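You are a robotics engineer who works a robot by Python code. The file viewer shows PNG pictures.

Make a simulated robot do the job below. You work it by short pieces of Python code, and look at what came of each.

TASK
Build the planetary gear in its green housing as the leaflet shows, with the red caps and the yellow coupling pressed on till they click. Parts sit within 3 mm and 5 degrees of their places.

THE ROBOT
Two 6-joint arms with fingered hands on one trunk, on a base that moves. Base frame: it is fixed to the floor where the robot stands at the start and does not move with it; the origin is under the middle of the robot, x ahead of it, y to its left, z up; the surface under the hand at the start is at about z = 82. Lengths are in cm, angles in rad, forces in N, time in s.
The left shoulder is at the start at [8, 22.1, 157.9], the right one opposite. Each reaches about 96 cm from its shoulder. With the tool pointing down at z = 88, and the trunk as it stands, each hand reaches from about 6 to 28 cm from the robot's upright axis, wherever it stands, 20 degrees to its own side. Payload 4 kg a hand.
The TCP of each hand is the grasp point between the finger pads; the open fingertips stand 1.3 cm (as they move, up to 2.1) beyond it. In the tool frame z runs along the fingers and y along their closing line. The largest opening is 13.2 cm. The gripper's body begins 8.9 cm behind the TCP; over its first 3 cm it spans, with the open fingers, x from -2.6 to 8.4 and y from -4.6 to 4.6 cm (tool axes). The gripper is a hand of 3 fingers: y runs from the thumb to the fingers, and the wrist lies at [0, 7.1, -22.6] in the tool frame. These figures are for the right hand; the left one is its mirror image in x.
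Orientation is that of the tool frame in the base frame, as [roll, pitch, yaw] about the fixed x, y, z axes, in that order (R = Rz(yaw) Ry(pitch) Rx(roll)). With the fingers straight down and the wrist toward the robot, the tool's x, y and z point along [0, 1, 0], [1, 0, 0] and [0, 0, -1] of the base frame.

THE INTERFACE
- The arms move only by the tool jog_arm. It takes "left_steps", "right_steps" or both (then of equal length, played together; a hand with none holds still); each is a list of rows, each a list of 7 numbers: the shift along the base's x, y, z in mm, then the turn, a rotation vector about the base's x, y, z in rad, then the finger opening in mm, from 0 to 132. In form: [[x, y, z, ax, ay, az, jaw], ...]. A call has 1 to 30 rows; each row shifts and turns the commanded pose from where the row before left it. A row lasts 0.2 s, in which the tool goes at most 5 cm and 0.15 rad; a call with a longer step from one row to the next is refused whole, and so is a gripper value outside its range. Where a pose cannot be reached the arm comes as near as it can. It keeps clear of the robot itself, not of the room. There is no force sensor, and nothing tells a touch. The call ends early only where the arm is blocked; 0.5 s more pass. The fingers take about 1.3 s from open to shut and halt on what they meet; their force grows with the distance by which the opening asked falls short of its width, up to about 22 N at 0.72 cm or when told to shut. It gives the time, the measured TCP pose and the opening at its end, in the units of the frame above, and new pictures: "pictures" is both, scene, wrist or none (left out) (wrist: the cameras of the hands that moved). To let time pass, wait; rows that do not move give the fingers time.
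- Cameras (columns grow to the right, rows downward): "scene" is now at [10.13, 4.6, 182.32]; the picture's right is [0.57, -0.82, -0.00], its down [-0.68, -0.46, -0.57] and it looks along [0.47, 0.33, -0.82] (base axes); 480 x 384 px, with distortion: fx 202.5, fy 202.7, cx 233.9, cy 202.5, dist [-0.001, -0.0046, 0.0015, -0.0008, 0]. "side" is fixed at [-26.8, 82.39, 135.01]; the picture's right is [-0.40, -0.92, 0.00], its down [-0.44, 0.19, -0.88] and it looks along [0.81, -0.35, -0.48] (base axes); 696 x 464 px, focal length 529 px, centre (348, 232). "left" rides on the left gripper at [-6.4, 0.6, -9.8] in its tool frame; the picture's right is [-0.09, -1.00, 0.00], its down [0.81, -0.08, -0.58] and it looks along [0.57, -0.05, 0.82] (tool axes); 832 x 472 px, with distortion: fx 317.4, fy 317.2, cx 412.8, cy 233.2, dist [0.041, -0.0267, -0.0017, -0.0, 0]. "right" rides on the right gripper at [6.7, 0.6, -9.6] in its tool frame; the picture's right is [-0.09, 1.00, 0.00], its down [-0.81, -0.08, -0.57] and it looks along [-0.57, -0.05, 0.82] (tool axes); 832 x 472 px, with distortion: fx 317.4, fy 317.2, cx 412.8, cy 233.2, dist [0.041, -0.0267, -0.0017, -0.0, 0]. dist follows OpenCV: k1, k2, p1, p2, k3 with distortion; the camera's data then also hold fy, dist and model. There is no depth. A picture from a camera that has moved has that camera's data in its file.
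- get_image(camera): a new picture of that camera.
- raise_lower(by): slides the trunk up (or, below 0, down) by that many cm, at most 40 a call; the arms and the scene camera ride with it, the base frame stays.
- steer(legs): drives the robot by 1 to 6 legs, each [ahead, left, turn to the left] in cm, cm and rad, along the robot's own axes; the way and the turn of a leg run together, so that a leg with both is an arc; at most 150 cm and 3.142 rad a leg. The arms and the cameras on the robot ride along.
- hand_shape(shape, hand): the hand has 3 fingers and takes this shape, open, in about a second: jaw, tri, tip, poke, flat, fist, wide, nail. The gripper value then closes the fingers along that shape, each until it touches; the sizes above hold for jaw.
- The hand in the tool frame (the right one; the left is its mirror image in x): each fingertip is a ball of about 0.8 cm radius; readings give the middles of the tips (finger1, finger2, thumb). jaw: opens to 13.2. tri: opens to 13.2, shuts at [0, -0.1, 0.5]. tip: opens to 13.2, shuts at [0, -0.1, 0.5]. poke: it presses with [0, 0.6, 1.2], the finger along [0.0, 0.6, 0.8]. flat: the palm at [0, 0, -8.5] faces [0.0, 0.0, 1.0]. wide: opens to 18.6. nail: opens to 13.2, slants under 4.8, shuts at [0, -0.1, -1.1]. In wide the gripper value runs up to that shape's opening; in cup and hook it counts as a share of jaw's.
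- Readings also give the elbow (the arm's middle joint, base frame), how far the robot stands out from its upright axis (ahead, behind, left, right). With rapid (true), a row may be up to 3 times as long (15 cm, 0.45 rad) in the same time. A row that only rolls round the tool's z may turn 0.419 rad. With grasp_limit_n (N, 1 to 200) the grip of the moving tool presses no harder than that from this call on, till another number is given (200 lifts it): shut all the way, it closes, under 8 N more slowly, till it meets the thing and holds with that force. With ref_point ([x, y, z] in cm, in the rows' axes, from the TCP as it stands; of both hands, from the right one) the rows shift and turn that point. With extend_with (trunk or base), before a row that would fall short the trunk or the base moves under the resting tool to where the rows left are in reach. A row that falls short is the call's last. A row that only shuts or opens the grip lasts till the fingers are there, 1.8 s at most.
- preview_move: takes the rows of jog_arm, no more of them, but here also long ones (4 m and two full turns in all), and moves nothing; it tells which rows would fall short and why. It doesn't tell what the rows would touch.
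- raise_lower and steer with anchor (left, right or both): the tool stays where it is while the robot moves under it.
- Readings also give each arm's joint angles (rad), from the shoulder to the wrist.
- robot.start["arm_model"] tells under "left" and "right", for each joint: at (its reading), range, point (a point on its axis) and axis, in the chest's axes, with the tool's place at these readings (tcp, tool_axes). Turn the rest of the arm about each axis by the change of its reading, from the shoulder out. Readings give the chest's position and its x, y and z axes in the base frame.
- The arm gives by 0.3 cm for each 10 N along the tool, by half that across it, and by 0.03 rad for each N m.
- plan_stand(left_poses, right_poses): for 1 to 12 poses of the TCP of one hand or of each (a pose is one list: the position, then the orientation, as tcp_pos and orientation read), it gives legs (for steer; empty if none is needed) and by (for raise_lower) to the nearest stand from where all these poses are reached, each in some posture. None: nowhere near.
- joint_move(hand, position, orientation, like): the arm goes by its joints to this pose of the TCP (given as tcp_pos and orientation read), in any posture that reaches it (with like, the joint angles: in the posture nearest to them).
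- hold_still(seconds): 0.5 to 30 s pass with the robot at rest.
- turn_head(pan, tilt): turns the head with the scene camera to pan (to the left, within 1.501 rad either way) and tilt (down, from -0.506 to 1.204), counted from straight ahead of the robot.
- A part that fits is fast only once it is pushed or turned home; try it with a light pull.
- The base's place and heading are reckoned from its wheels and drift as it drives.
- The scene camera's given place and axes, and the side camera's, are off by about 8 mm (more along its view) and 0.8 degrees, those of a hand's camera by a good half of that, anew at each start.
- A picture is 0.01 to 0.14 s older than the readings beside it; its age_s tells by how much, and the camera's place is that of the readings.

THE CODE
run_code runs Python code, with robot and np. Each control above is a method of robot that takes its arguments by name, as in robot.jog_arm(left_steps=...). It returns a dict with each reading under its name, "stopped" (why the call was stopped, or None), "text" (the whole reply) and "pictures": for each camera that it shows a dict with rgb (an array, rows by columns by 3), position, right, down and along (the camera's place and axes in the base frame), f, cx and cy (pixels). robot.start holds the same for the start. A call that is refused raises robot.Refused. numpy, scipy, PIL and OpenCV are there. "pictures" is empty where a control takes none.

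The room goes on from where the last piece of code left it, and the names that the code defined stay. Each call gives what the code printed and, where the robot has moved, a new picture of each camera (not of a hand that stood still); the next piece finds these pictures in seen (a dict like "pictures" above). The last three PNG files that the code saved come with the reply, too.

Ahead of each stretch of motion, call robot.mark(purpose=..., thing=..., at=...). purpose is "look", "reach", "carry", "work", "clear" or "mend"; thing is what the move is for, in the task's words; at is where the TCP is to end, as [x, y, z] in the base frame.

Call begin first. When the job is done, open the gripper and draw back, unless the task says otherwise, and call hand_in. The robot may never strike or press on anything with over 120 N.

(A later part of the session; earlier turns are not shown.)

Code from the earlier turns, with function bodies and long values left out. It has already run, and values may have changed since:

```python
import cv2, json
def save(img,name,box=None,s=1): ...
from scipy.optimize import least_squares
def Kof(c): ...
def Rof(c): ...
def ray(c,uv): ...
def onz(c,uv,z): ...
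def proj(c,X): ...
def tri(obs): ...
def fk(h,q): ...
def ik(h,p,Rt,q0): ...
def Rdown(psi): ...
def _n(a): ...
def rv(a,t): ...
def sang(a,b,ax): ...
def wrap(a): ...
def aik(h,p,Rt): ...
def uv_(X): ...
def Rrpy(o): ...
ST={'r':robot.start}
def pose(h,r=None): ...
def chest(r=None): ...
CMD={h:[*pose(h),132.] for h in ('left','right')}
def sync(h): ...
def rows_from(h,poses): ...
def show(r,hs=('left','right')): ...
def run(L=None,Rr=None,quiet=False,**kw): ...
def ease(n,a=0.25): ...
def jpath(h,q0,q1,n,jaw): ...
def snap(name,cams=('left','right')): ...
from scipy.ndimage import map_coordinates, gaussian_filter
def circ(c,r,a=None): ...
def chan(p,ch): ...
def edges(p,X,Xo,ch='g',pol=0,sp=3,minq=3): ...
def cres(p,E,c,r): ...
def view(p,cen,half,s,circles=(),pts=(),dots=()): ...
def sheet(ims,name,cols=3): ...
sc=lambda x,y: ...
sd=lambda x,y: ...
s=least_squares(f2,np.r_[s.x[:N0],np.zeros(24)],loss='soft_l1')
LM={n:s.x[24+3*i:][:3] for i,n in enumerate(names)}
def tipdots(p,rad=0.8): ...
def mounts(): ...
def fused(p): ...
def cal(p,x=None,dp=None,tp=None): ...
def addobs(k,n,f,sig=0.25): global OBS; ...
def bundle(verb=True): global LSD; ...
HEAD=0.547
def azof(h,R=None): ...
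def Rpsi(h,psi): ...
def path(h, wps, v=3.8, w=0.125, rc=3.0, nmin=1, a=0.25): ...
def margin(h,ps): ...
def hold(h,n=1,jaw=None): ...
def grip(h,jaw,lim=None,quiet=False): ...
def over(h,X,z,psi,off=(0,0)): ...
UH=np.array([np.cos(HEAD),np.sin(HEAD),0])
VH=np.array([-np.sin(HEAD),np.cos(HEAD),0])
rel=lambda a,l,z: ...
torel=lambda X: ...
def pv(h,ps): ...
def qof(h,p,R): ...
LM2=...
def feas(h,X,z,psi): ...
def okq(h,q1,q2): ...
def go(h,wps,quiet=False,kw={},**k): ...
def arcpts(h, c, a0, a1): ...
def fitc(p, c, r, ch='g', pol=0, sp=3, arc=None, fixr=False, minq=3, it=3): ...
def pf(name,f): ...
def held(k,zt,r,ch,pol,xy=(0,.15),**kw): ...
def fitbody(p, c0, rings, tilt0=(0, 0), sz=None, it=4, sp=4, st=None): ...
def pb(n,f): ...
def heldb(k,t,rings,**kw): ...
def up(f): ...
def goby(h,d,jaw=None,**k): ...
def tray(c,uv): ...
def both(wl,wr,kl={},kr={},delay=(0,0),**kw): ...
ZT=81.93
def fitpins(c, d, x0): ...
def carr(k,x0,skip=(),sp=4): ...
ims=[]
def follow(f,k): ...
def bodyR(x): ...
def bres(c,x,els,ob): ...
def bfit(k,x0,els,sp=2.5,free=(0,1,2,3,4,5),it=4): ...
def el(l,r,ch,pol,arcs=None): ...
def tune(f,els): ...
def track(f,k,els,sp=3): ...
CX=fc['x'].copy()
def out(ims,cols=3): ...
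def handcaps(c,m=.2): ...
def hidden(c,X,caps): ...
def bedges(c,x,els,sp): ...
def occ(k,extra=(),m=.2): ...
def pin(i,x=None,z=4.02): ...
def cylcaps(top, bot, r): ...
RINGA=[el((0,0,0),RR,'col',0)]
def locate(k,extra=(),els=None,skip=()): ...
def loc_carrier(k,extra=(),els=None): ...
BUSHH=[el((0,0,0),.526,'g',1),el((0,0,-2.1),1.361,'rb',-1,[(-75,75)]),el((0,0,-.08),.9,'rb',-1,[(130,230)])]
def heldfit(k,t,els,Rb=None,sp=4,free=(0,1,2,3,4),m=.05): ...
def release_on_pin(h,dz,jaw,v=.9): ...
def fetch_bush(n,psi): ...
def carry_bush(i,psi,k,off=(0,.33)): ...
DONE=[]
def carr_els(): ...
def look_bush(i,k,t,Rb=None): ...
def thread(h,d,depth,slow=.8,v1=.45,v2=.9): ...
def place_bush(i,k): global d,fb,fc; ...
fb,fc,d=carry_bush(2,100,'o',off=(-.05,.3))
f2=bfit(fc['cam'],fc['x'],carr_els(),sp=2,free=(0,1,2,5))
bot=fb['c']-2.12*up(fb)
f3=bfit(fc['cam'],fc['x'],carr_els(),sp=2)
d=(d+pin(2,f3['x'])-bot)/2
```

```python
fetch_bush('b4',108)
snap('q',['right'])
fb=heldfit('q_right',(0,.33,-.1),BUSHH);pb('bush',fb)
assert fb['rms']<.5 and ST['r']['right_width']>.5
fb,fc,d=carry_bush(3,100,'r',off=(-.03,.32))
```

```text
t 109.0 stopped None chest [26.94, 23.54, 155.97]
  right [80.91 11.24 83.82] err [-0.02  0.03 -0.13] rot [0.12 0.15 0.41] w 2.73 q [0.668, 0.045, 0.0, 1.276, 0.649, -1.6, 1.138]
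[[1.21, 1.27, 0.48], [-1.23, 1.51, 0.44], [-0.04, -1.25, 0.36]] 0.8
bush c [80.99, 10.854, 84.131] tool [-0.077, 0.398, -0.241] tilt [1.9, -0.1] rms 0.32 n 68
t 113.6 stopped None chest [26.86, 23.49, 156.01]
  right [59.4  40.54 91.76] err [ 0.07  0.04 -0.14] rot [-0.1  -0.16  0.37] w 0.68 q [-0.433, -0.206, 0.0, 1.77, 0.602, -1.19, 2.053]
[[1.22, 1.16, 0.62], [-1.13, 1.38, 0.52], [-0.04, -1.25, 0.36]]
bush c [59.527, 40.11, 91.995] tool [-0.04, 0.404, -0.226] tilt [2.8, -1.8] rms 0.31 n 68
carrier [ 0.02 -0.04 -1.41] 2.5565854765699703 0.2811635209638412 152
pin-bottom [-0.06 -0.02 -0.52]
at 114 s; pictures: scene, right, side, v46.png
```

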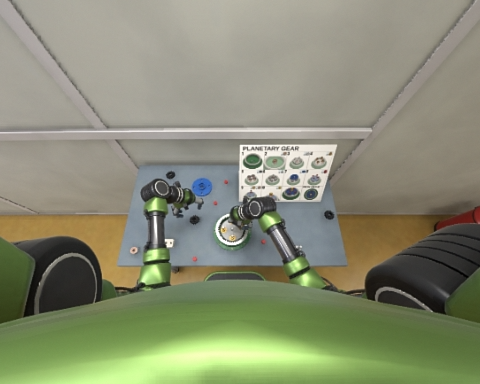

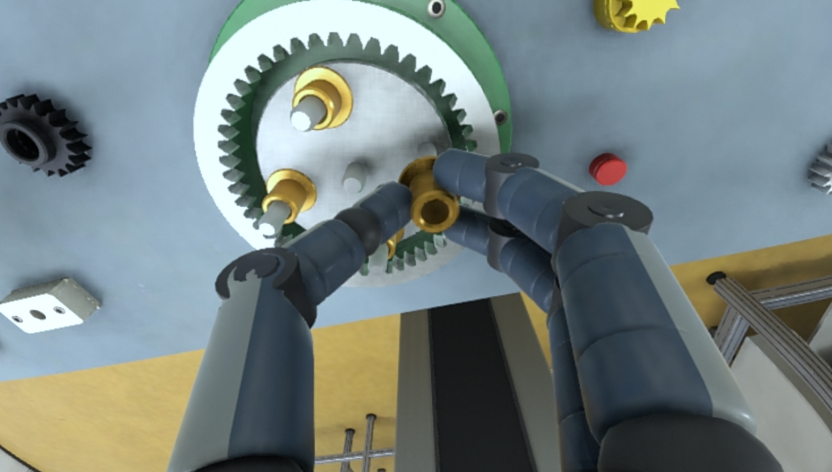

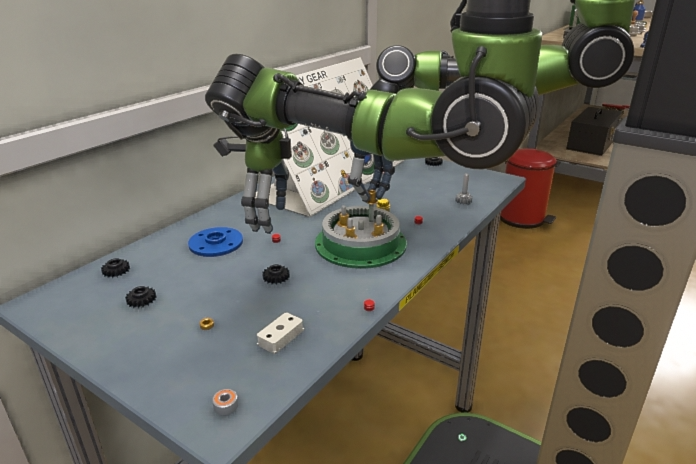

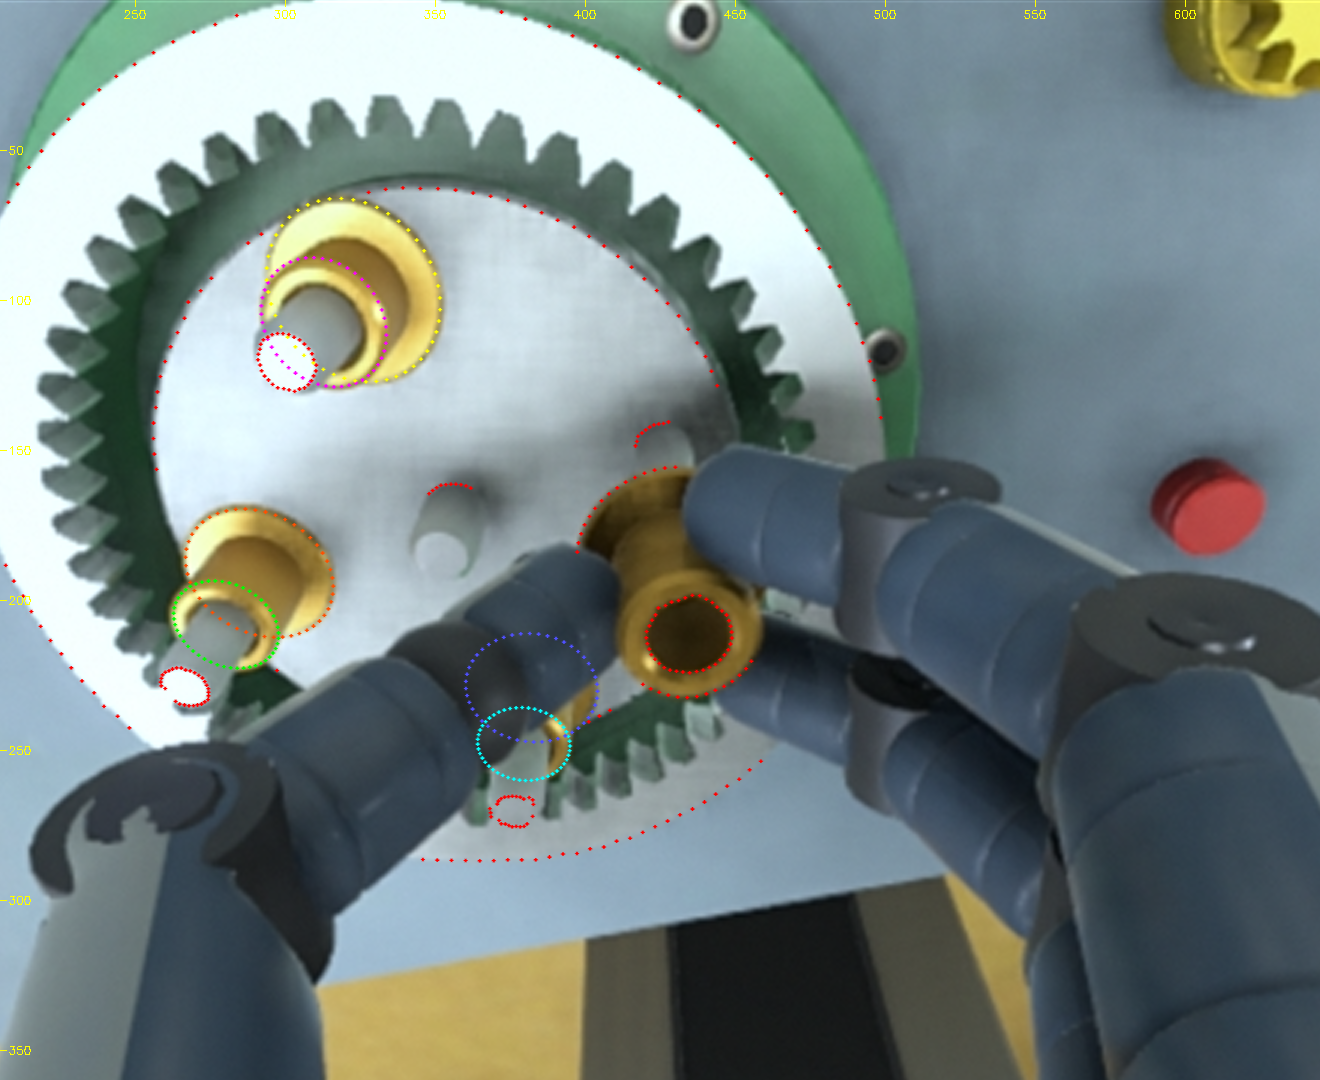

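```python
DC=np.array([.04,-.02,-1.39]);CX[:3]=LM['ring']+DC
place_bush(3,'s')
out([view('s2_right',(425,200),(120,100),3,[(pin(3,z=2.12),.88),(pin(3,z=.25),1.36),(pin(3),.35)])])
def bright(im,g=2.2): return (255*np.clip(im/255.*1.3,0,1)**(1/g)).astype(np.uint8)
G=LM2['g3']
out([bright(view(k,G-[0,0,.8],75,6,[(np.r_[G[:2],83.85],1.25),(np.r_[G[:2],83.15],2.5),(np.r_[G[:2],ZT],2.5)]),1.8) for k in ('j_right','N_left','m2_right','g_left')],2)
```

```text
t 115.5 stopped None chest [26.86, 23.5, 156.01]
  right [59.29 40.51 88.47] err [ 0.02  0.04 -0.06] rot [-0.08 -0.21  0.37] w 0.68 q [-0.435, -0.194, 0.0, 1.662, 0.627, -1.112, 1.993]
check c [59.521, 40.208, 88.867] tool [0.027, 0.402, -0.376] tilt [2.8, -1.7] rms 0.34 n 29
at 117 s; pictures: scene, right, side, v47.png, v48.png
```

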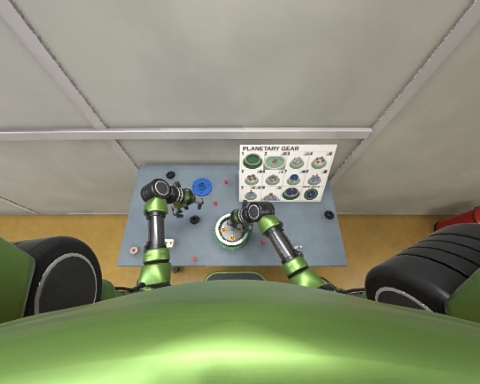

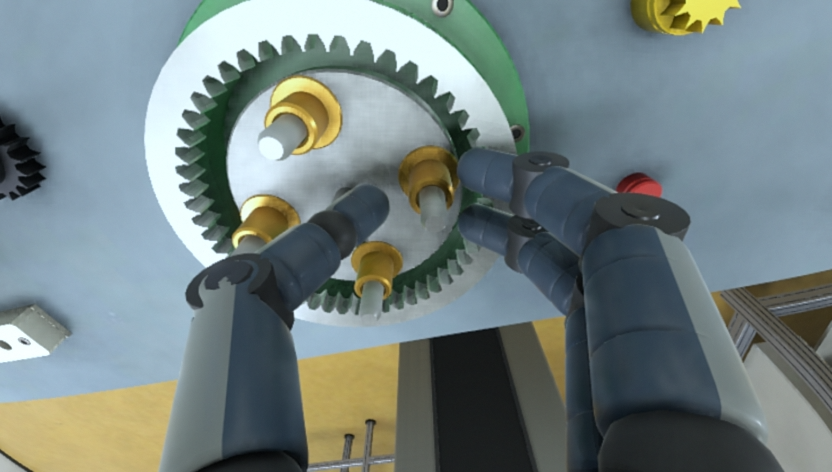

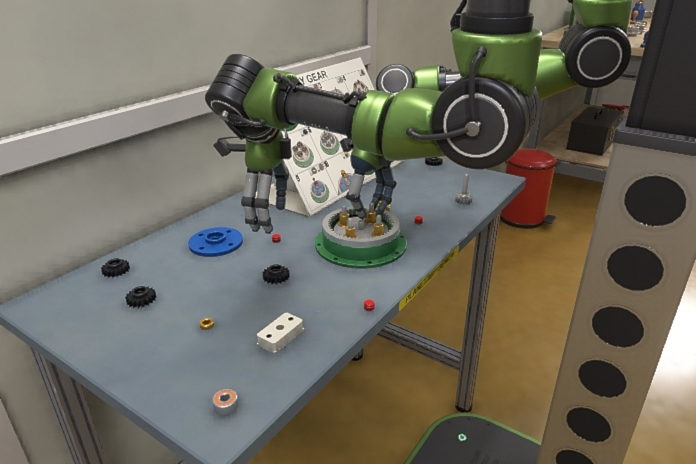

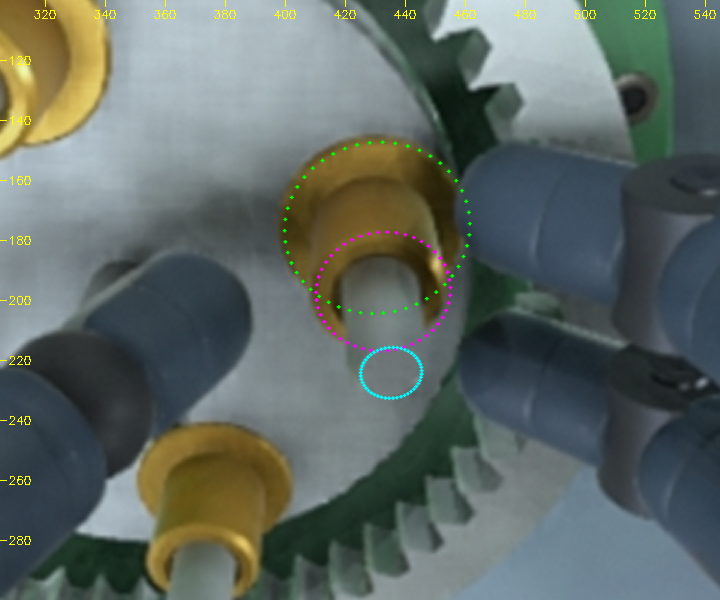

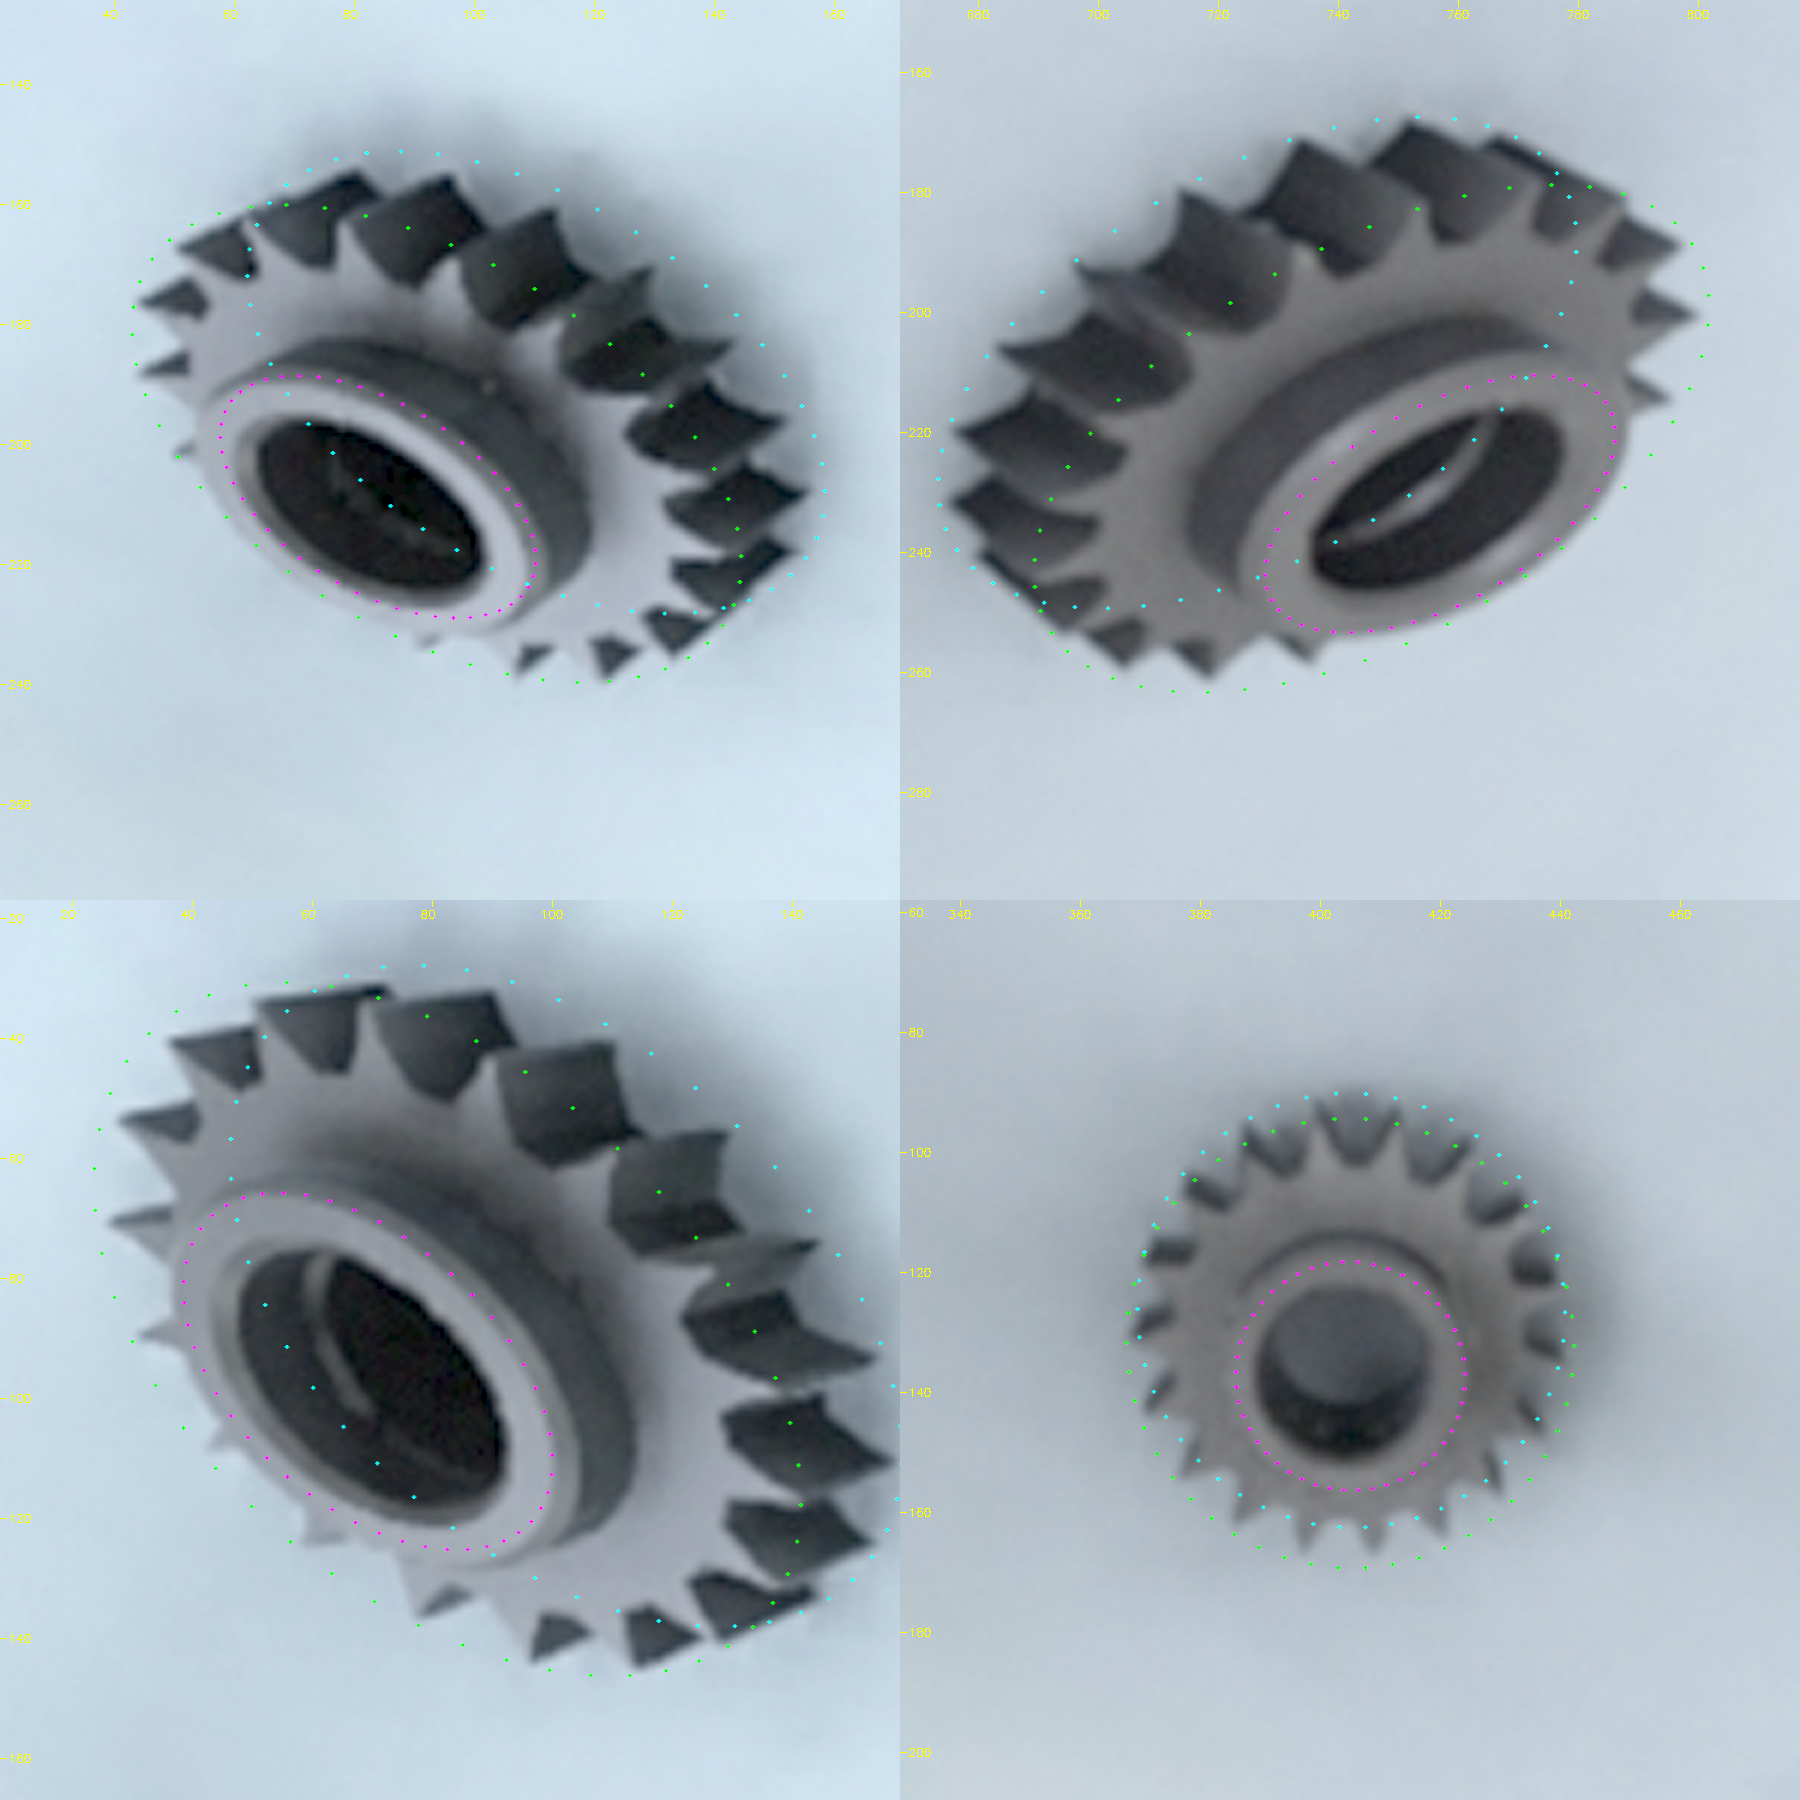

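```python
def ortho(k,c,half,res=60):
    p=cal(k) if isinstance(k,str) else k;n=int(2*half*res);g=(np.arange(n)+.5)/res-half
    X=np.array(c)+g[None,:,None]*(-VH)+g[:,None,None]*(-UH);u=proj(p,X.reshape(-1,3)).reshape(n,n,2).astype(np.float32)
    return cv2.remap(p['rgb'],u[...,0],u[...,1],cv2.INTER_CUBIC)
def samp(c,X,ch='g'):
    u=proj(c,X);im=chan(c,ch)[...,0];ok=(u[:,0]>1)&(u[:,1]>1)&(u[:,0]<im.shape[1]-2)&(u[:,1]<im.shape[0]-2)
    if c.get('caps'): ok&=~hidden(c,X,c['caps'])
    return map_coordinates(im,[u[:,1],u[:,0]],order=1,mode='nearest'),ok
def phase(c,cen,r,N,arcs,sign=1,Rm=np.eye(3)):
    d=Rm.T@(c['position']-cen);a0=np.arctan2(d[1],d[0]);Z=0;per=int(round(360/N/.25))
    for u,v in arcs:
        a=a0+np.radians(np.arange(u,v,.25));I,ok=samp(c,cen+circ([0,0,0],r,a)@Rm.T)
        w=gaussian_filter(ok.astype(float),per*.3,mode='constant')**4*ok
        I=I-gaussian_filter(I*ok,per*.6)/np.maximum(gaussian_filter(ok*1.,per*.6),1e-3)
        Z=Z+(sign*I*w*np.exp(1j*N*a)).sum()
    return np.degrees(wrap(np.angle(Z)-N*HEAD))/N,abs(Z)
for k in ('F_right','f_left','h_right','r_right','l_right'):
    c=occ(k,[(k_,k_+[0,0,-2.],1.7) for k_ in [cal(k)['tcp']]]);g=bfit(c,np.r_[LM['ring'],0,0,0],RINGA,sp=5,free=(0,1,2))
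    print(k,[(N,int(phase(c,g['c'],6.3,N,[(-90,90)])[1])) for N in (48,49,50,51,52)],[round(phase(c,g['c'],r_,50,[(-90,90)])[0],2) for r_ in (6.2,6.3,6.4)],round(phase(c,g['c'],6.3,50,[(-180,180)])[0],2))
c=cal('g_left');f=fitc(c,np.r_[G[:2],83.8],1.0,'g',1,sp=3,minq=1);pf('bore',f);Gc=np.r_[f['c'][:2],83.15]
print([(N,int(phase(c,Gc,2.2,N,[(110,250)],-1)[1])) for N in (16,17,18,19,20)],phase(c,Gc,2.2,18,[(110,250)],-1),phase(c,np.r_[Gc[:2],ZT],2.3,18,[(-70,70)],-1))
c=occ('f_left');g=bfit(c,np.r_[LM['ring'],0,0,0],RINGA,sp=5,free=(0,1,2))
a=bright(ortho('g_left',Gc,3,130),1.8);b=ortho(c,g['c']+4*UH,3,130)
for im,cen,rs in ((a,(390,390),(1.0,1.4,1.95,2.25,2.42)),(b,(390,910),(6,6.25,6.55))):
    for r_ in rs:
        for t in np.arange(0,360,6 if r_<3 else 1.5): cv2.circle(im,(int(cen[0]+130*r_*np.cos(np.radians(t))),int(cen[1]+130*r_*np.sin(np.radians(t)))),1,(255,0,0),-1)
out([a,b])
```

```text
F_right [(48, 1472), (49, 14096), (50, 22410), (51, 16950), (52, 4168)] [np.float64(3.28), np.float64(3.29), np.float64(3.32)] 3.28
f_left [(48, 1549), (49, 14909), (50, 23874), (51, 18691), (52, 5198)] [np.float64(3.38), np.float64(3.38), np.float64(3.36)] 3.32
h_right [(48, 6209), (49, 13128), (50, 16927), (51, 15057), (52, 8948)] [np.float64(3.3), np.float64(3.3), np.float64(3.3)] 3.27
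r_right [(48, 5380), (49, 14318), (50, 18957), (51, 15998), (52, 7476)] [np.float64(3.35), np.float64(3.36), np.float64(3.36)] 3.35
l_right [(48, 6982), (49, 8428), (50, 9733), (51, 8544), (52, 7046)] [np.float64(3.27), np.float64(3.36), np.float64(3.42)] 3.45
bore [52.507, 62.64, 83.8] r 0.979 n 77/88 rms 0.30
[(16, 4300), (17, 5360), (18, 4441), (19, 2133), (20, 298)] (np.float64(-6.451985640661937), np.float64(4441.198140230883)) (np.float64(-8.121147461784052), np.float64(3066.8690037625443))
at 117 s; pictures: v49.png
```

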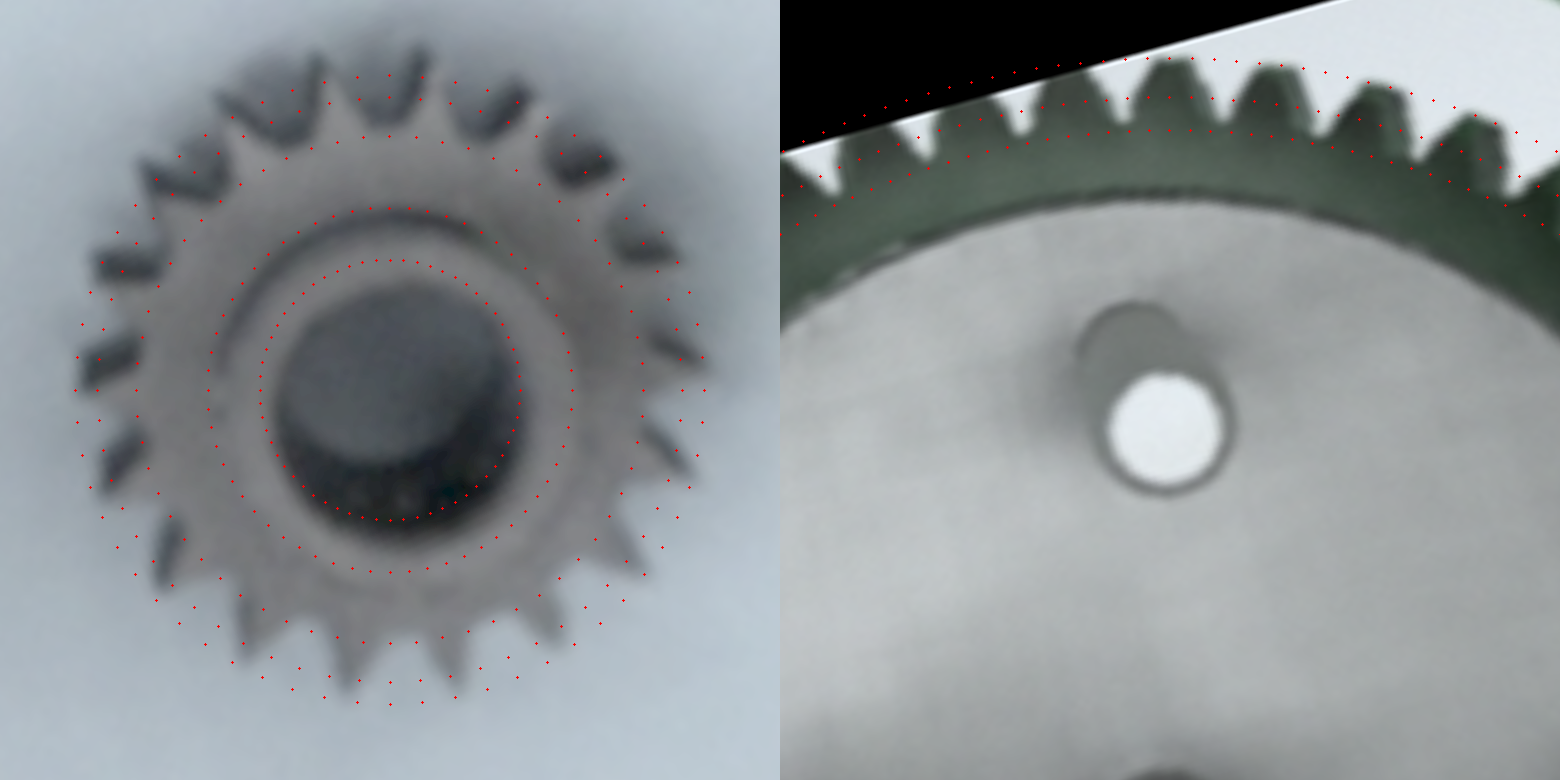

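```python
def gear_model(s):
    # origin: centre of the lower face; tooth tip on +x
    N=s['N'];Pp=[];T=[];O=[];K=[]
    for i in range(N):
        Rz=rv([0,0,1],2*np.pi*i/N)
        for sg in(1,-1):
            a=np.array([s['rr'],sg*s['hw'],0]);b=np.array([s['rt'],sg*s.get('ht',.02),0]);t=_n(b-a);o=np.array([-t[1],t[0],0])*sg
            for z,kk in((s['t'],'top'),(0,'bot')):
                for u in(.3,.55,.8): Pp.append(Rz@(a+(b-a)*u+[0,0,z]));T.append(Rz@t);O.append(Rz@o);K.append(kk)
    for r_,z,kk in s['rings']:
        for a in np.linspace(0,2*np.pi,int(20+r_*20),endpoint=False):
            o=np.array([np.cos(a),np.sin(a),0]);Pp.append(o*r_+[0,0,z]);T.append([-o[1],o[0],0]);O.append(o);K.append(kk)
    def inside(X):
        r=np.hypot(X[...,0],X[...,1]);a=np.arctan2(X[...,1],X[...,0]);y=abs(r*np.sin(wrap(a*N)/N));z=X[...,2]
        tooth=(r<s['rt'])&(y<s['hw']*(s['rt']-r)/(s['rt']-s['rr']))
        m=(z>0)&(z<s['t']-.01)&((r<s['rr'])|tooth)&(r>s['rb'])
        for r0,r1,z1 in s['solids']: m|=(z>0)&(z<z1)&(r<r1)&(r>r0)
        return m
    return dict(P=np.array(Pp),T=np.array(T),O=np.array(O),K=np.array(K),inside=inside)
def rapid_obs(c,x,M,sp,minq=1.2,sel=None):
    Rm=bodyR(x);o_=Rm.T@(c['position']-x[:3]);D=o_-M['P'];D/=np.linalg.norm(D,axis=1)[:,None]
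    facing=(D*M['O']).sum(1);off=np.where((M['K']=='bore')[:,None],-1,1)*M['O']*.05
    vis=~M['inside']((M['P']+off)[:,None]+D[:,None]*np.arange(.05,3,.05)[None,:,None]).any(1)
    vis&=~(((M['K']=='bot')|(M['K']=='foot'))&(facing<.02))&~((M['K']=='near')&(facing<.2))&~((M['K']=='far')&(facing>-.1))
    X=x[:3]+M['P']@Rm.T
    if c.get('caps'): vis&=~hidden(c,X,c['caps'])
    if sel is not None: vis&=sel
    idx=np.where(vis)[0];X=X[idx];u=proj(c,X);t=proj(c,X+M['T'][idx]@Rm.T*.02)-u;n=np.c_[t[:,1],-t[:,0]];n/=np.linalg.norm(n,axis=1)[:,None]
    im=np.log(c['rgb'].astype(float)+12)*60;s=np.arange(-sp-1,sp+1.01,.25);pts=u[:,None]+s[None,:,None]*n[:,None]
    pr=np.stack([map_coordinates(im[...,k],[pts[...,1],pts[...,0]],order=1,mode='nearest') for k in range(3)],-1)
    g=np.linalg.norm(gaussian_filter(pr,(0,2,0),order=(0,1,0),mode='nearest')*4,axis=2)
    i=g[:,4:-4].argmax(1)+4;k=np.arange(len(u));a,b,cc=g[k,i-1],g[k,i],g[k,i+1]
    ok=(b>=a)&(b>=cc)&(b>minq*2)&(u[:,0]>3)&(u[:,1]>3)&(u[:,0]<im.shape[1]-4)&(u[:,1]<im.shape[0]-4)
    E=u+(s[i]+.125*(a-cc)/np.minimum(a-2*b+cc,-1e-9))[:,None]*n
    return idx[ok],E[ok],n[ok],len(idx)
def rres(c,x,M,o): return ((o[1]-proj(c,x[:3]+M['P'][o[0]]@bodyR(x).T))*o[2]).sum(1)
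def rapid(k,x0,M,sp=2.5,free=(0,1,2,3,4,5),it=5,prior=None):
    c=cal(k) if isinstance(k,str) else k;x=np.array(x0,float);free=list(free);xp=x.copy()
    def mk(y): z=x.copy();z[free]=y;return z
    for i in range(it):
        o=rapid_obs(c,x,M,sp if i<2 else 1.5)
        x=mk(least_squares(lambda y:np.r_[rres(c,mk(y),M,o),[] if prior is None else np.tile((mk(y)-xp)/prior*.25,8)],x[free],loss='cauchy' if i else 'soft_l1',f_scale=.6).x)
    e=rres(c,x,M,o);f=dict(x=x,c=x[:3],tilt=x[3:5],E=o[1][abs(e)<1],rms=float(np.median(abs(e))*1.48),o=o,cam=c,good=(abs(e)<.8).sum()/o[3])
    f['t']=c['Rt'].T@(x[:3]-c['tcp']);f['tt']=np.degrees(c['Rt'].T@np.r_[x[3:5],0])[:2];f['Rb']=c['Rt'].T@bodyR(x)
    return f
def pshape(v): return dict(N=18,t=v[0],rt=v[1],rr=2.03,hw=v[2],rb=.95,rings=[(v[4],v[3],'bore'),(v[5],v[3]-.08,'near'),(v[5],v[0],'foot')],solids=[(v[4]+.02,v[5]-.05,v[3]-.03)])
v=np.array([1.2,2.42,.2,1.9,.98,1.4]);ks=('j_right','N_left','m2_right','g_left','F_right','l_right');xs={}
for k in ks:
    best=None
    for ph in (-10,-8,-6):
        f=rapid(k,np.r_[52.53,62.62,ZT,0,0,HEAD+np.radians(ph)],gear_model(pshape(v)),sp=3,free=(0,1,5))
        if best is None or f['good']>best['good']: best=f
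    xs[k]=best['x'];print(k,best['c'],np.degrees(best['x'][5]-HEAD),best['rms'],best['good'])
for it in range(4):
    M=gear_model(pshape(v));os_={k:rapid_obs(cal(k),xs[k],M,2 if it<2 else 1.5) for k in ks};cs_={k:cal(k) for k in ks}
    def F(y):
        M=gear_model(pshape(y[:6]));return np.concatenate([rres(cs_[k],np.r_[y[6+4*i:9+4*i],0,0,y[9+4*i]],M,os_[k]) for i,k in enumerate(ks)]+[(y[8::4]-ZT)/.06]*3)
    s=least_squares(F,np.r_[v,np.concatenate([xs[k][[0,1,2,5]] for k in ks])],loss='cauchy',f_scale=.6,max_nfev=8);v=s.x[:6]
    for i,k in enumerate(ks): xs[k]=np.r_[s.x[6+4*i:9+4*i],0,0,s.x[9+4*i]]
print(np.round(v,3).tolist(),np.median(abs(s.fun))*1.48)
PV=v;PM=gear_model(pshape(v));ims=[]
for k in ks:
    f=rapid(k,xs[k],PM,sp=1.5);print(k,f['c'],np.degrees(f['x'][3:]-[0,0,HEAD]),round(f['rms'],2),round(f['good'],2));im=view(dict(cal(k),rgb=bright(cal(k)['rgb'],1.8)),f['c']+[0,0,1],70,4.4,dots=[f['E']]);ims.append(im)
out(ims)
```

```text
j_right [52.42 62.72 81.93] -8.116556477061659 1.0597129410171289 0.5046728971962616
N_left [52.57 62.56 81.93] -8.100637563177827 0.920819449272894 0.49282296650717705
m2_right [52.51 62.59 81.93] -7.964959489774754 0.9199638217837358 0.5388127853881278
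g_left [52.55 62.62 81.93] -7.802415841143297 0.5758997835905417 0.6834862385321101
F_right [52.49 62.68 81.93] -7.941454007881804 0.9928522051007205 0.5590909090909091
l_right [52.53 62.64 81.93] -7.943684459219469 0.9312421706144045 0.5324074074074074
Traceback (most recent call last):
  File "code77", line 59, in <module>
    s=least_squares(F,np.r_[v,np.concatenate([xs[k][[0,1,2,5]] for k in ks])],loss='cauchy',f_scale=.6,max_nfev=8);v=s.x[:6]
  File "code77", line 58, in F
    M=gear_model(pshape(y[:6]));return np.concatenate([rres(cs_[k],np.r_[y[6+4*i:9+4*i],0,0,y[9+4*i]],M,os_[k]) for i,k in enumerate(ks)]+[(y[8::4]-ZT)/.06]*3)
                                                       ~~~~^^^^^^^^^^^^^^^^^^^^^^^^^^^^^^^^^^^^^^^^^^^^^^^^^^^^
  File "code77", line 37, in rres
    def rres(c,x,M,o): return ((o[1]-proj(c,x[:3]+M['P'][o[0]]@bodyR(x).T))*o[2]).sum(1)
                                                  ~~~~~~^^^^^^
IndexError: index 344 is out of bounds for axis 0 with size 342
at 117 s; pictures: none, as the robot has not moved
```

```python
import inspect
_gm=gear_model
def gear_model(s):
    M=_gm(dict(s,rings=[]));Pp=[M['P']];T=[M['T']];O=[M['O']];K=[M['K']]
    for r_,z,kk in s['rings']:
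        a=np.linspace(0,2*np.pi,44,endpoint=False);o=np.c_[np.cos(a),np.sin(a),0*a];Pp.append(o*r_+[0,0,z]);T.append(np.c_[-o[:,1],o[:,0],0*a]);O.append(o);K.append(np.array([kk]*44))
    return dict(P=np.vstack(Pp),T=np.vstack(T),O=np.vstack(O),K=np.concatenate(K),inside=M['inside'])
for it in range(4):
    M=gear_model(pshape(v));os_={k:rapid_obs(cal(k),xs[k],M,2.5 if it<2 else 1.5) for k in ks};cs_={k:cal(k) for k in ks}
    s=least_squares(F,np.r_[v,np.concatenate([xs[k][[0,1,2,5]] for k in ks])],loss='cauchy',f_scale=.6,max_nfev=8);v=s.x[:6]
    for i,k in enumerate(ks): xs[k]=np.r_[s.x[6+4*i:9+4*i],0,0,s.x[9+4*i]]
print(np.round(v,3).tolist(),np.median(abs(s.fun))*1.48)
PV=v;PM=gear_model(pshape(v));ims=[]
for k in ks:
    f=rapid(k,xs[k],PM,sp=1.5);print(k,f['c'],np.degrees(f['x'][3:]-[0,0,HEAD]),round(f['rms'],2),round(f['good'],2));im=view(dict(cal(k),rgb=bright(cal(k)['rgb'],1.8)),f['c']+[0,0,1],70,4.4,dots=[f['E']]);ims.append(im)
out(ims)
```

```text
[1.12, 2.477, 0.177, 1.835, 0.903, 1.348] 0.43246969715592715
j_right [52.49 62.62 82.04] [-0.42 -0.32 -7.84] 0.4 0.82
N_left [52.54 62.63 81.97] [ 0.74  0.45 -7.51] 0.44 0.78
m2_right [52.51 62.59 81.95] [-0.41 -0.35 -8.04] 0.38 0.85
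g_left [52.57 62.62 82.2 ] [-3.18  0.02 -7.73] 0.66 0.69
F_right [52.47 62.72 81.9 ] [-0.39 -0.46 -8.07] 0.37 0.88
l_right [52.53 62.64 81.96] [-0.31 -0.47 -7.95] 0.41 0.84
at 117 s; pictures: v50.png
```

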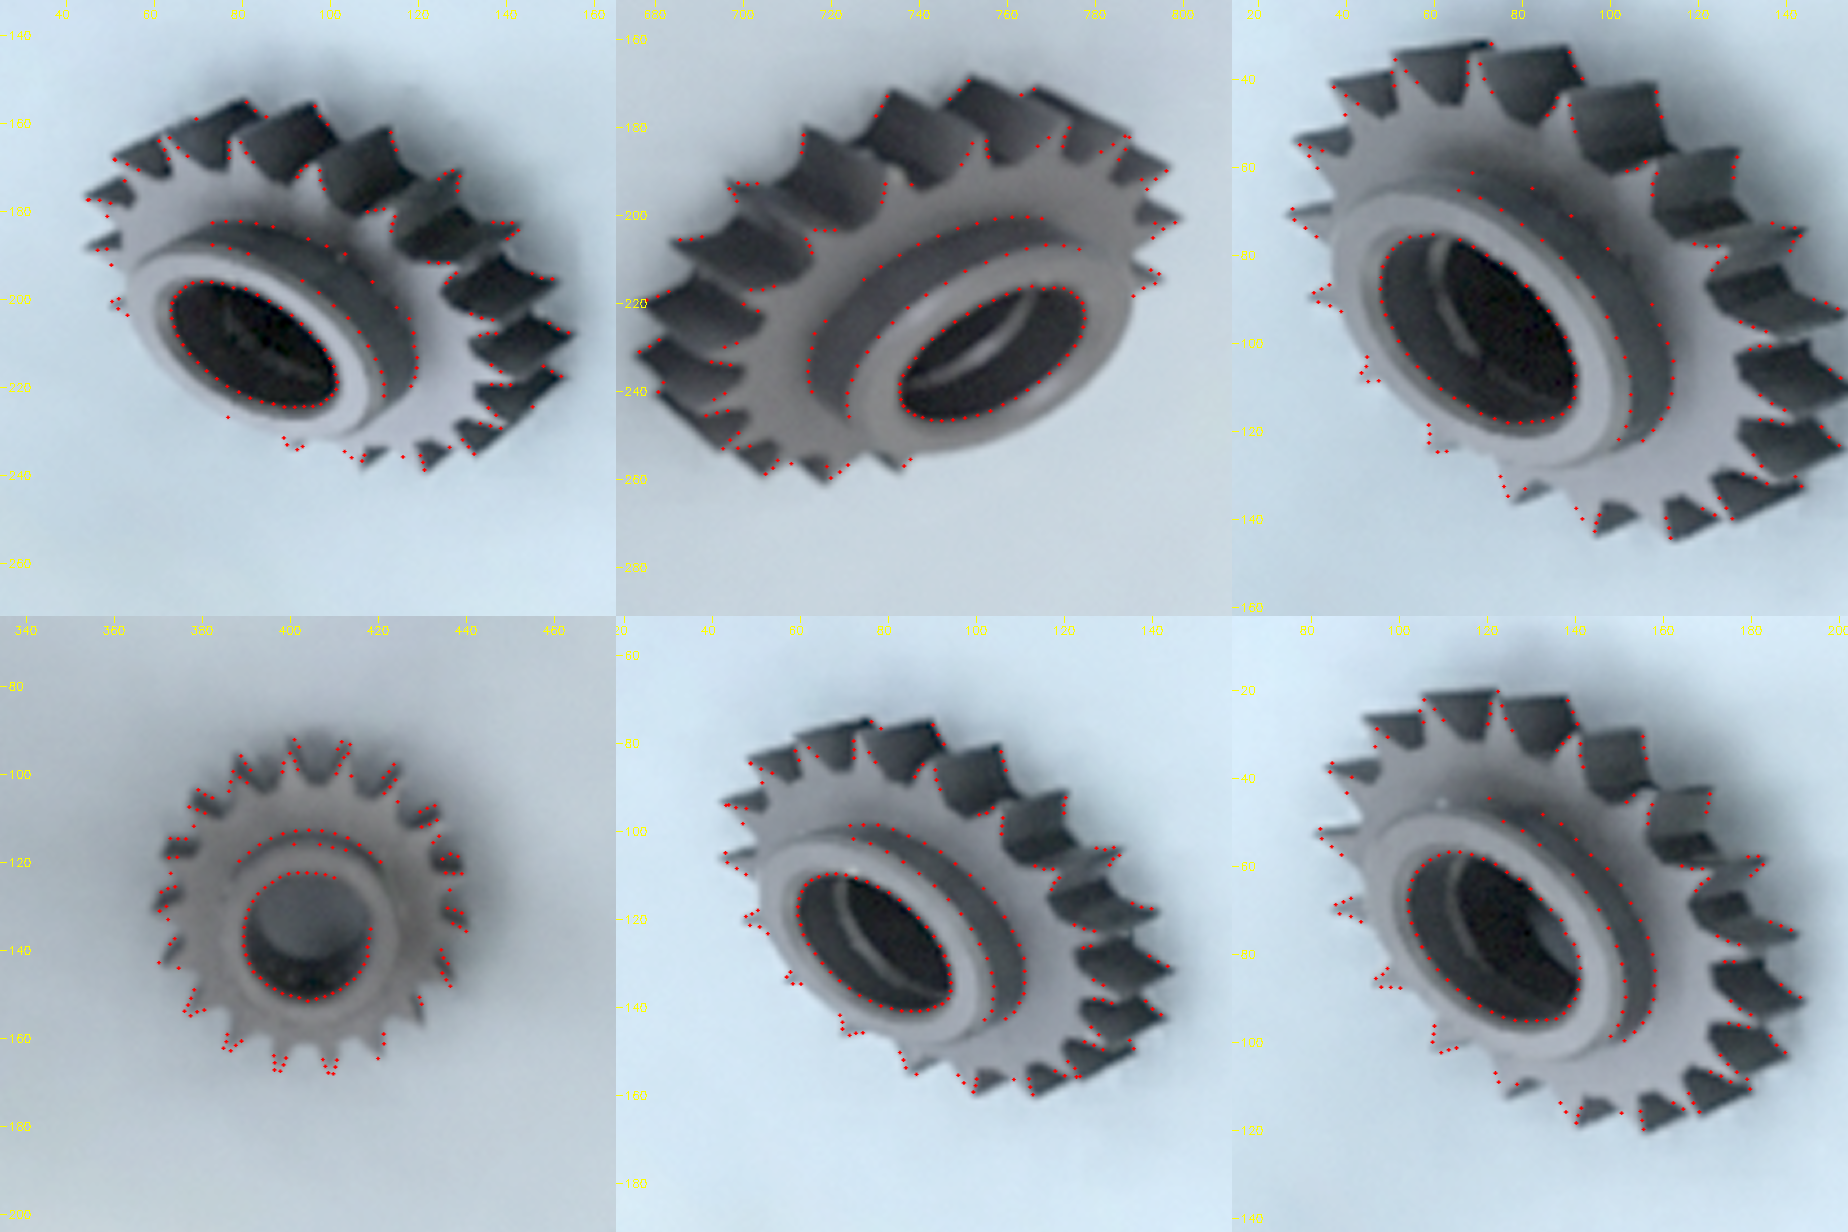

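```python
cs=cal('S0_side')
LM2.update(g1=onz(cs,(141,291),83.8),g2=onz(cs,(115.5,262.5),83.8),g4=onz(cs,(434,157),83.8));LM2['g3']=np.array([52.52,62.63,83.8])
cb=cal('B_scene')
for n,uv in (('g1',sc(287,538)),('g2',sc(333,437)),('g4',sc(1177,646))): print(n,LM2[n],onz(cb,uv,83.2))
c0,C0=chest()
def mg(h,X,z,psi,cz):
    r=aik(h,C0.T@(np.r_[X[:2],z]-np.r_[c0[:2],cz]),C0.T@Rpsi(h,psi))
    if not r: return '  -- '
    q,m=r[0];return '  B  ' if (0.2<q[0]<1.05 and q[1]<-.385) else '%5.2f'%m
pl_=[70,80,90,100,110,120,135,150,165,180]
for cz in (150,152,156):
    print(cz,pl_)
    for h,n,X,z in [('left','g1',LM2['g1'],83.5),('left','g2',LM2['g2'],83.5),('left','cover',LM['cover'],83.5),('left','capA',LM['capA'],83.5),('left','capC',LM['capC'],83.5),('left','bearL',LM['bearL'],83.5),('left','spacer',LM['spacer'],83),('right','g4',LM2['g4'],83.5),('right','sun',LM['sun'],87),('right','sun',LM['sun'],92),('right','capC',LM['capC'],83.5)]:
        print('%5s %6s'%(h,n),' '.join(mg(h,X,z,p_,cz) for p_ in pl_))
```

```text
g1 [54.99 85.46 83.8 ] [55.21 85.28 83.2 ]
g2 [66.54 88.92 83.8 ] [66.79 88.85 83.2 ]
g4 [89.03  6.29 83.8 ] [89.38  6.38 83.2 ]
150 [70, 80, 90, 100, 110, 120, 135, 150, 165, 180]
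 left     g1  0.33  0.35  0.40  0.47  0.55  0.64  0.79  0.94  0.74  0.38
 left     g2   --    --    --    --    --    --    --   0.29  0.52  0.30
 left  cover  0.50  0.55  0.62  0.71  0.80  0.90  0.89  0.56  0.16  0.01
 left   capA   --    --    --   0.46  0.60  0.69  0.69  0.27 -0.07  0.40
 left   capC  0.25  0.34   B     B     B     B    0.46  0.43 -0.02  0.42
 left  bearL -0.15 -0.12 -0.07 -0.01  0.06  0.15  0.29  0.45  0.62  0.77
 left spacer  0.03  0.10  0.18  0.26  0.36  0.46  0.63  0.80  0.85  0.52
right     g4  0.04  0.09  0.15  0.22  0.30  0.39  0.54  0.70  0.87  0.74
right    sun -0.09 -0.02  0.07   B     B     B     B     B     B     B  
right    sun -0.22 -0.14 -0.05   B     B     B     B     B     B     B  
right   capC  0.79  0.67  0.44  0.18 -0.11  0.12  0.51  0.55  0.52  0.51
152 [70, 80, 90, 100, 110, 120, 135, 150, 165, 180]
 left     g1   --   0.32  0.49  0.54  0.61  0.70  0.84  0.99  0.79  0.41
 left     g2   --    --    --    --    --    --    --    --    --   0.36
 left  cover   --   0.43  0.59  0.70  0.79  0.86  0.95  0.60  0.18  0.02
 left   capA   --    --    --    --   0.36  0.52  0.65  0.31 -0.06  0.45
 left   capC  0.29  0.38   B     B     B     B    0.48  0.45 -0.01  0.44
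 left  bearL -0.09 -0.06 -0.01  0.05  0.12  0.20  0.33  0.49  0.66  0.77
 left spacer  0.09  0.15  0.23  0.31  0.41  0.51  0.68  0.85  0.89  0.55
right     g4  0.11  0.15  0.21  0.28  0.36  0.44  0.59  0.75  0.92  0.78
right    sun -0.04  0.03  0.12   B     B     B     B     B     B     B  
right    sun -0.16 -0.09 -0.00   B     B     B     B     B     B     B  
right   capC  0.79  0.71  0.47  0.20 -0.11  0.13  0.54  0.55  0.52  0.51
156 [70, 80, 90, 100, 110, 120, 135, 150, 165, 180]
 left     g1   --    --    --    --   0.27  0.50  0.68  0.79  0.87  0.50
 left     g2   --    --    --    --    --    --    --    --    --    -- 
 left  cover   --    --    --    --   0.43  0.57  0.70  0.73  0.25  0.05
 left   capA   --    --    --    --    --    --    --    --    --    -- 
 left   capC  0.38  0.47   B     B     B     B    0.53  0.50  0.01  0.49
 left  bearL  0.04  0.07  0.11  0.16  0.22  0.30  0.43  0.58  0.75  0.77
 left spacer  0.22  0.27  0.34  0.42  0.51  0.61  0.77  0.95  0.98  0.63
right     g4  0.30  0.32  0.36  0.41  0.48  0.56  0.70  0.85  1.02  0.87
right    sun  0.06  0.13  0.21  0.30   B     B     B     B     B     B  
right    sun -0.06  0.01  0.09   B     B     B     B     B     B     B  
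right   capC  0.79  0.77  0.54  0.24 -0.10  0.17  0.59  0.55  0.52  0.51
at 117 s; pictures: none, as the robot has not moved
```

```python
LM2['g4']=np.array([89.2,6.33,83.8]);LM2['g1']=np.array([55.1,85.37,83.8]);LM2['g2']=np.array([66.66,88.88,83.8])
robot.mark(purpose='reach',thing='planet gear',at=list(over('left',LM2['g3'],83.45,102.1,(0,.07))))
p=CMD['right'][0]
both([(over('left',LM2['g3'],89,102.1,(0,.07)),102.1,60),(over('left',LM2['g3'],85.6,102.1,(0,.07)),102.1,58)],
     [(np.r_[p[:2],93],None,None),(over('right',LM2['g4'],93,120),120,60),(over('right',LM2['g4'],89.5,120),120,60)],kl=dict(v=2),kr=dict(rc=3),delay=(5,0))
snap('t')
PRI=np.array([1,1,.1,.01,.01,1])
def find_gear(k,X,M,N,z=None,sp=3,extra=(),rng=(0,)):
    c=occ(k,extra,m=.05);best=None
    for dx in rng:
      for dy in rng:
        for ph in np.arange(0,360/N,360/N/5):
            f=rapid(c,np.r_[X[0]+dx,X[1]+dy,ZT if z is None else z,0,0,HEAD+np.radians(ph)],M,sp=sp,free=(0,1,5),it=3)
            if best is None or f['good']>best['good']: best=f
    f=rapid(c,best['x'],M,sp=2,prior=PRI);return f
def pg(n,f,N=18): print(n,'c',f['c'],'tool',f['t'],'tilt',f['tt'],'tooth az %.1f'%((np.degrees(f['x'][5]-HEAD)+180/N)%(360/N)-180/N),'rms %.2f good %.2f'%(f['rms'],f['good']))
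def gv(f,half=80,s=4.5): return view(dict(f['cam'],rgb=bright(f['cam']['rgb'],1.8)),f['c']+[0,0,1],half,s,dots=[f['E']])
f3=find_gear('t_left',LM2['g3'],PM,18);pg('g3',f3)
f4=find_gear('t_right',LM2['g4'],PM,18,sp=5);pg('g4',f4)
out([gv(f3),gv(f4)])
```

```text
t 121.3 stopped None chest [26.98, 23.38, 155.82]
  left [52.67 62.64 85.62] err [0.1  0.06 0.02] rot [-0.15  0.02  0.14] w 5.9 q [0.143, -0.093, 0.0, 1.478, 0.714, -1.388, 1.501]
  right [89.26  6.38 89.48] err [ 0.06  0.05 -0.02] rot [-0.21  0.17  0.09] w 5.82 q [0.764, 0.215, 0.0, 1.237, 0.674, -1.63, 1.311]
g3 c [52.5  62.71 81.87] tool [0.09 0.08 3.71] tilt [-0.12 -0.04] tooth az -7.9 rms 0.53 good 0.73
g4 c [89.46  6.29 81.91] tool [ 0.21 -0.    7.68] tilt [ 0.2  -0.18] tooth az -6.1 rms 0.60 good 0.63
at 121 s; pictures: scene, right, left, side, v51.png
```

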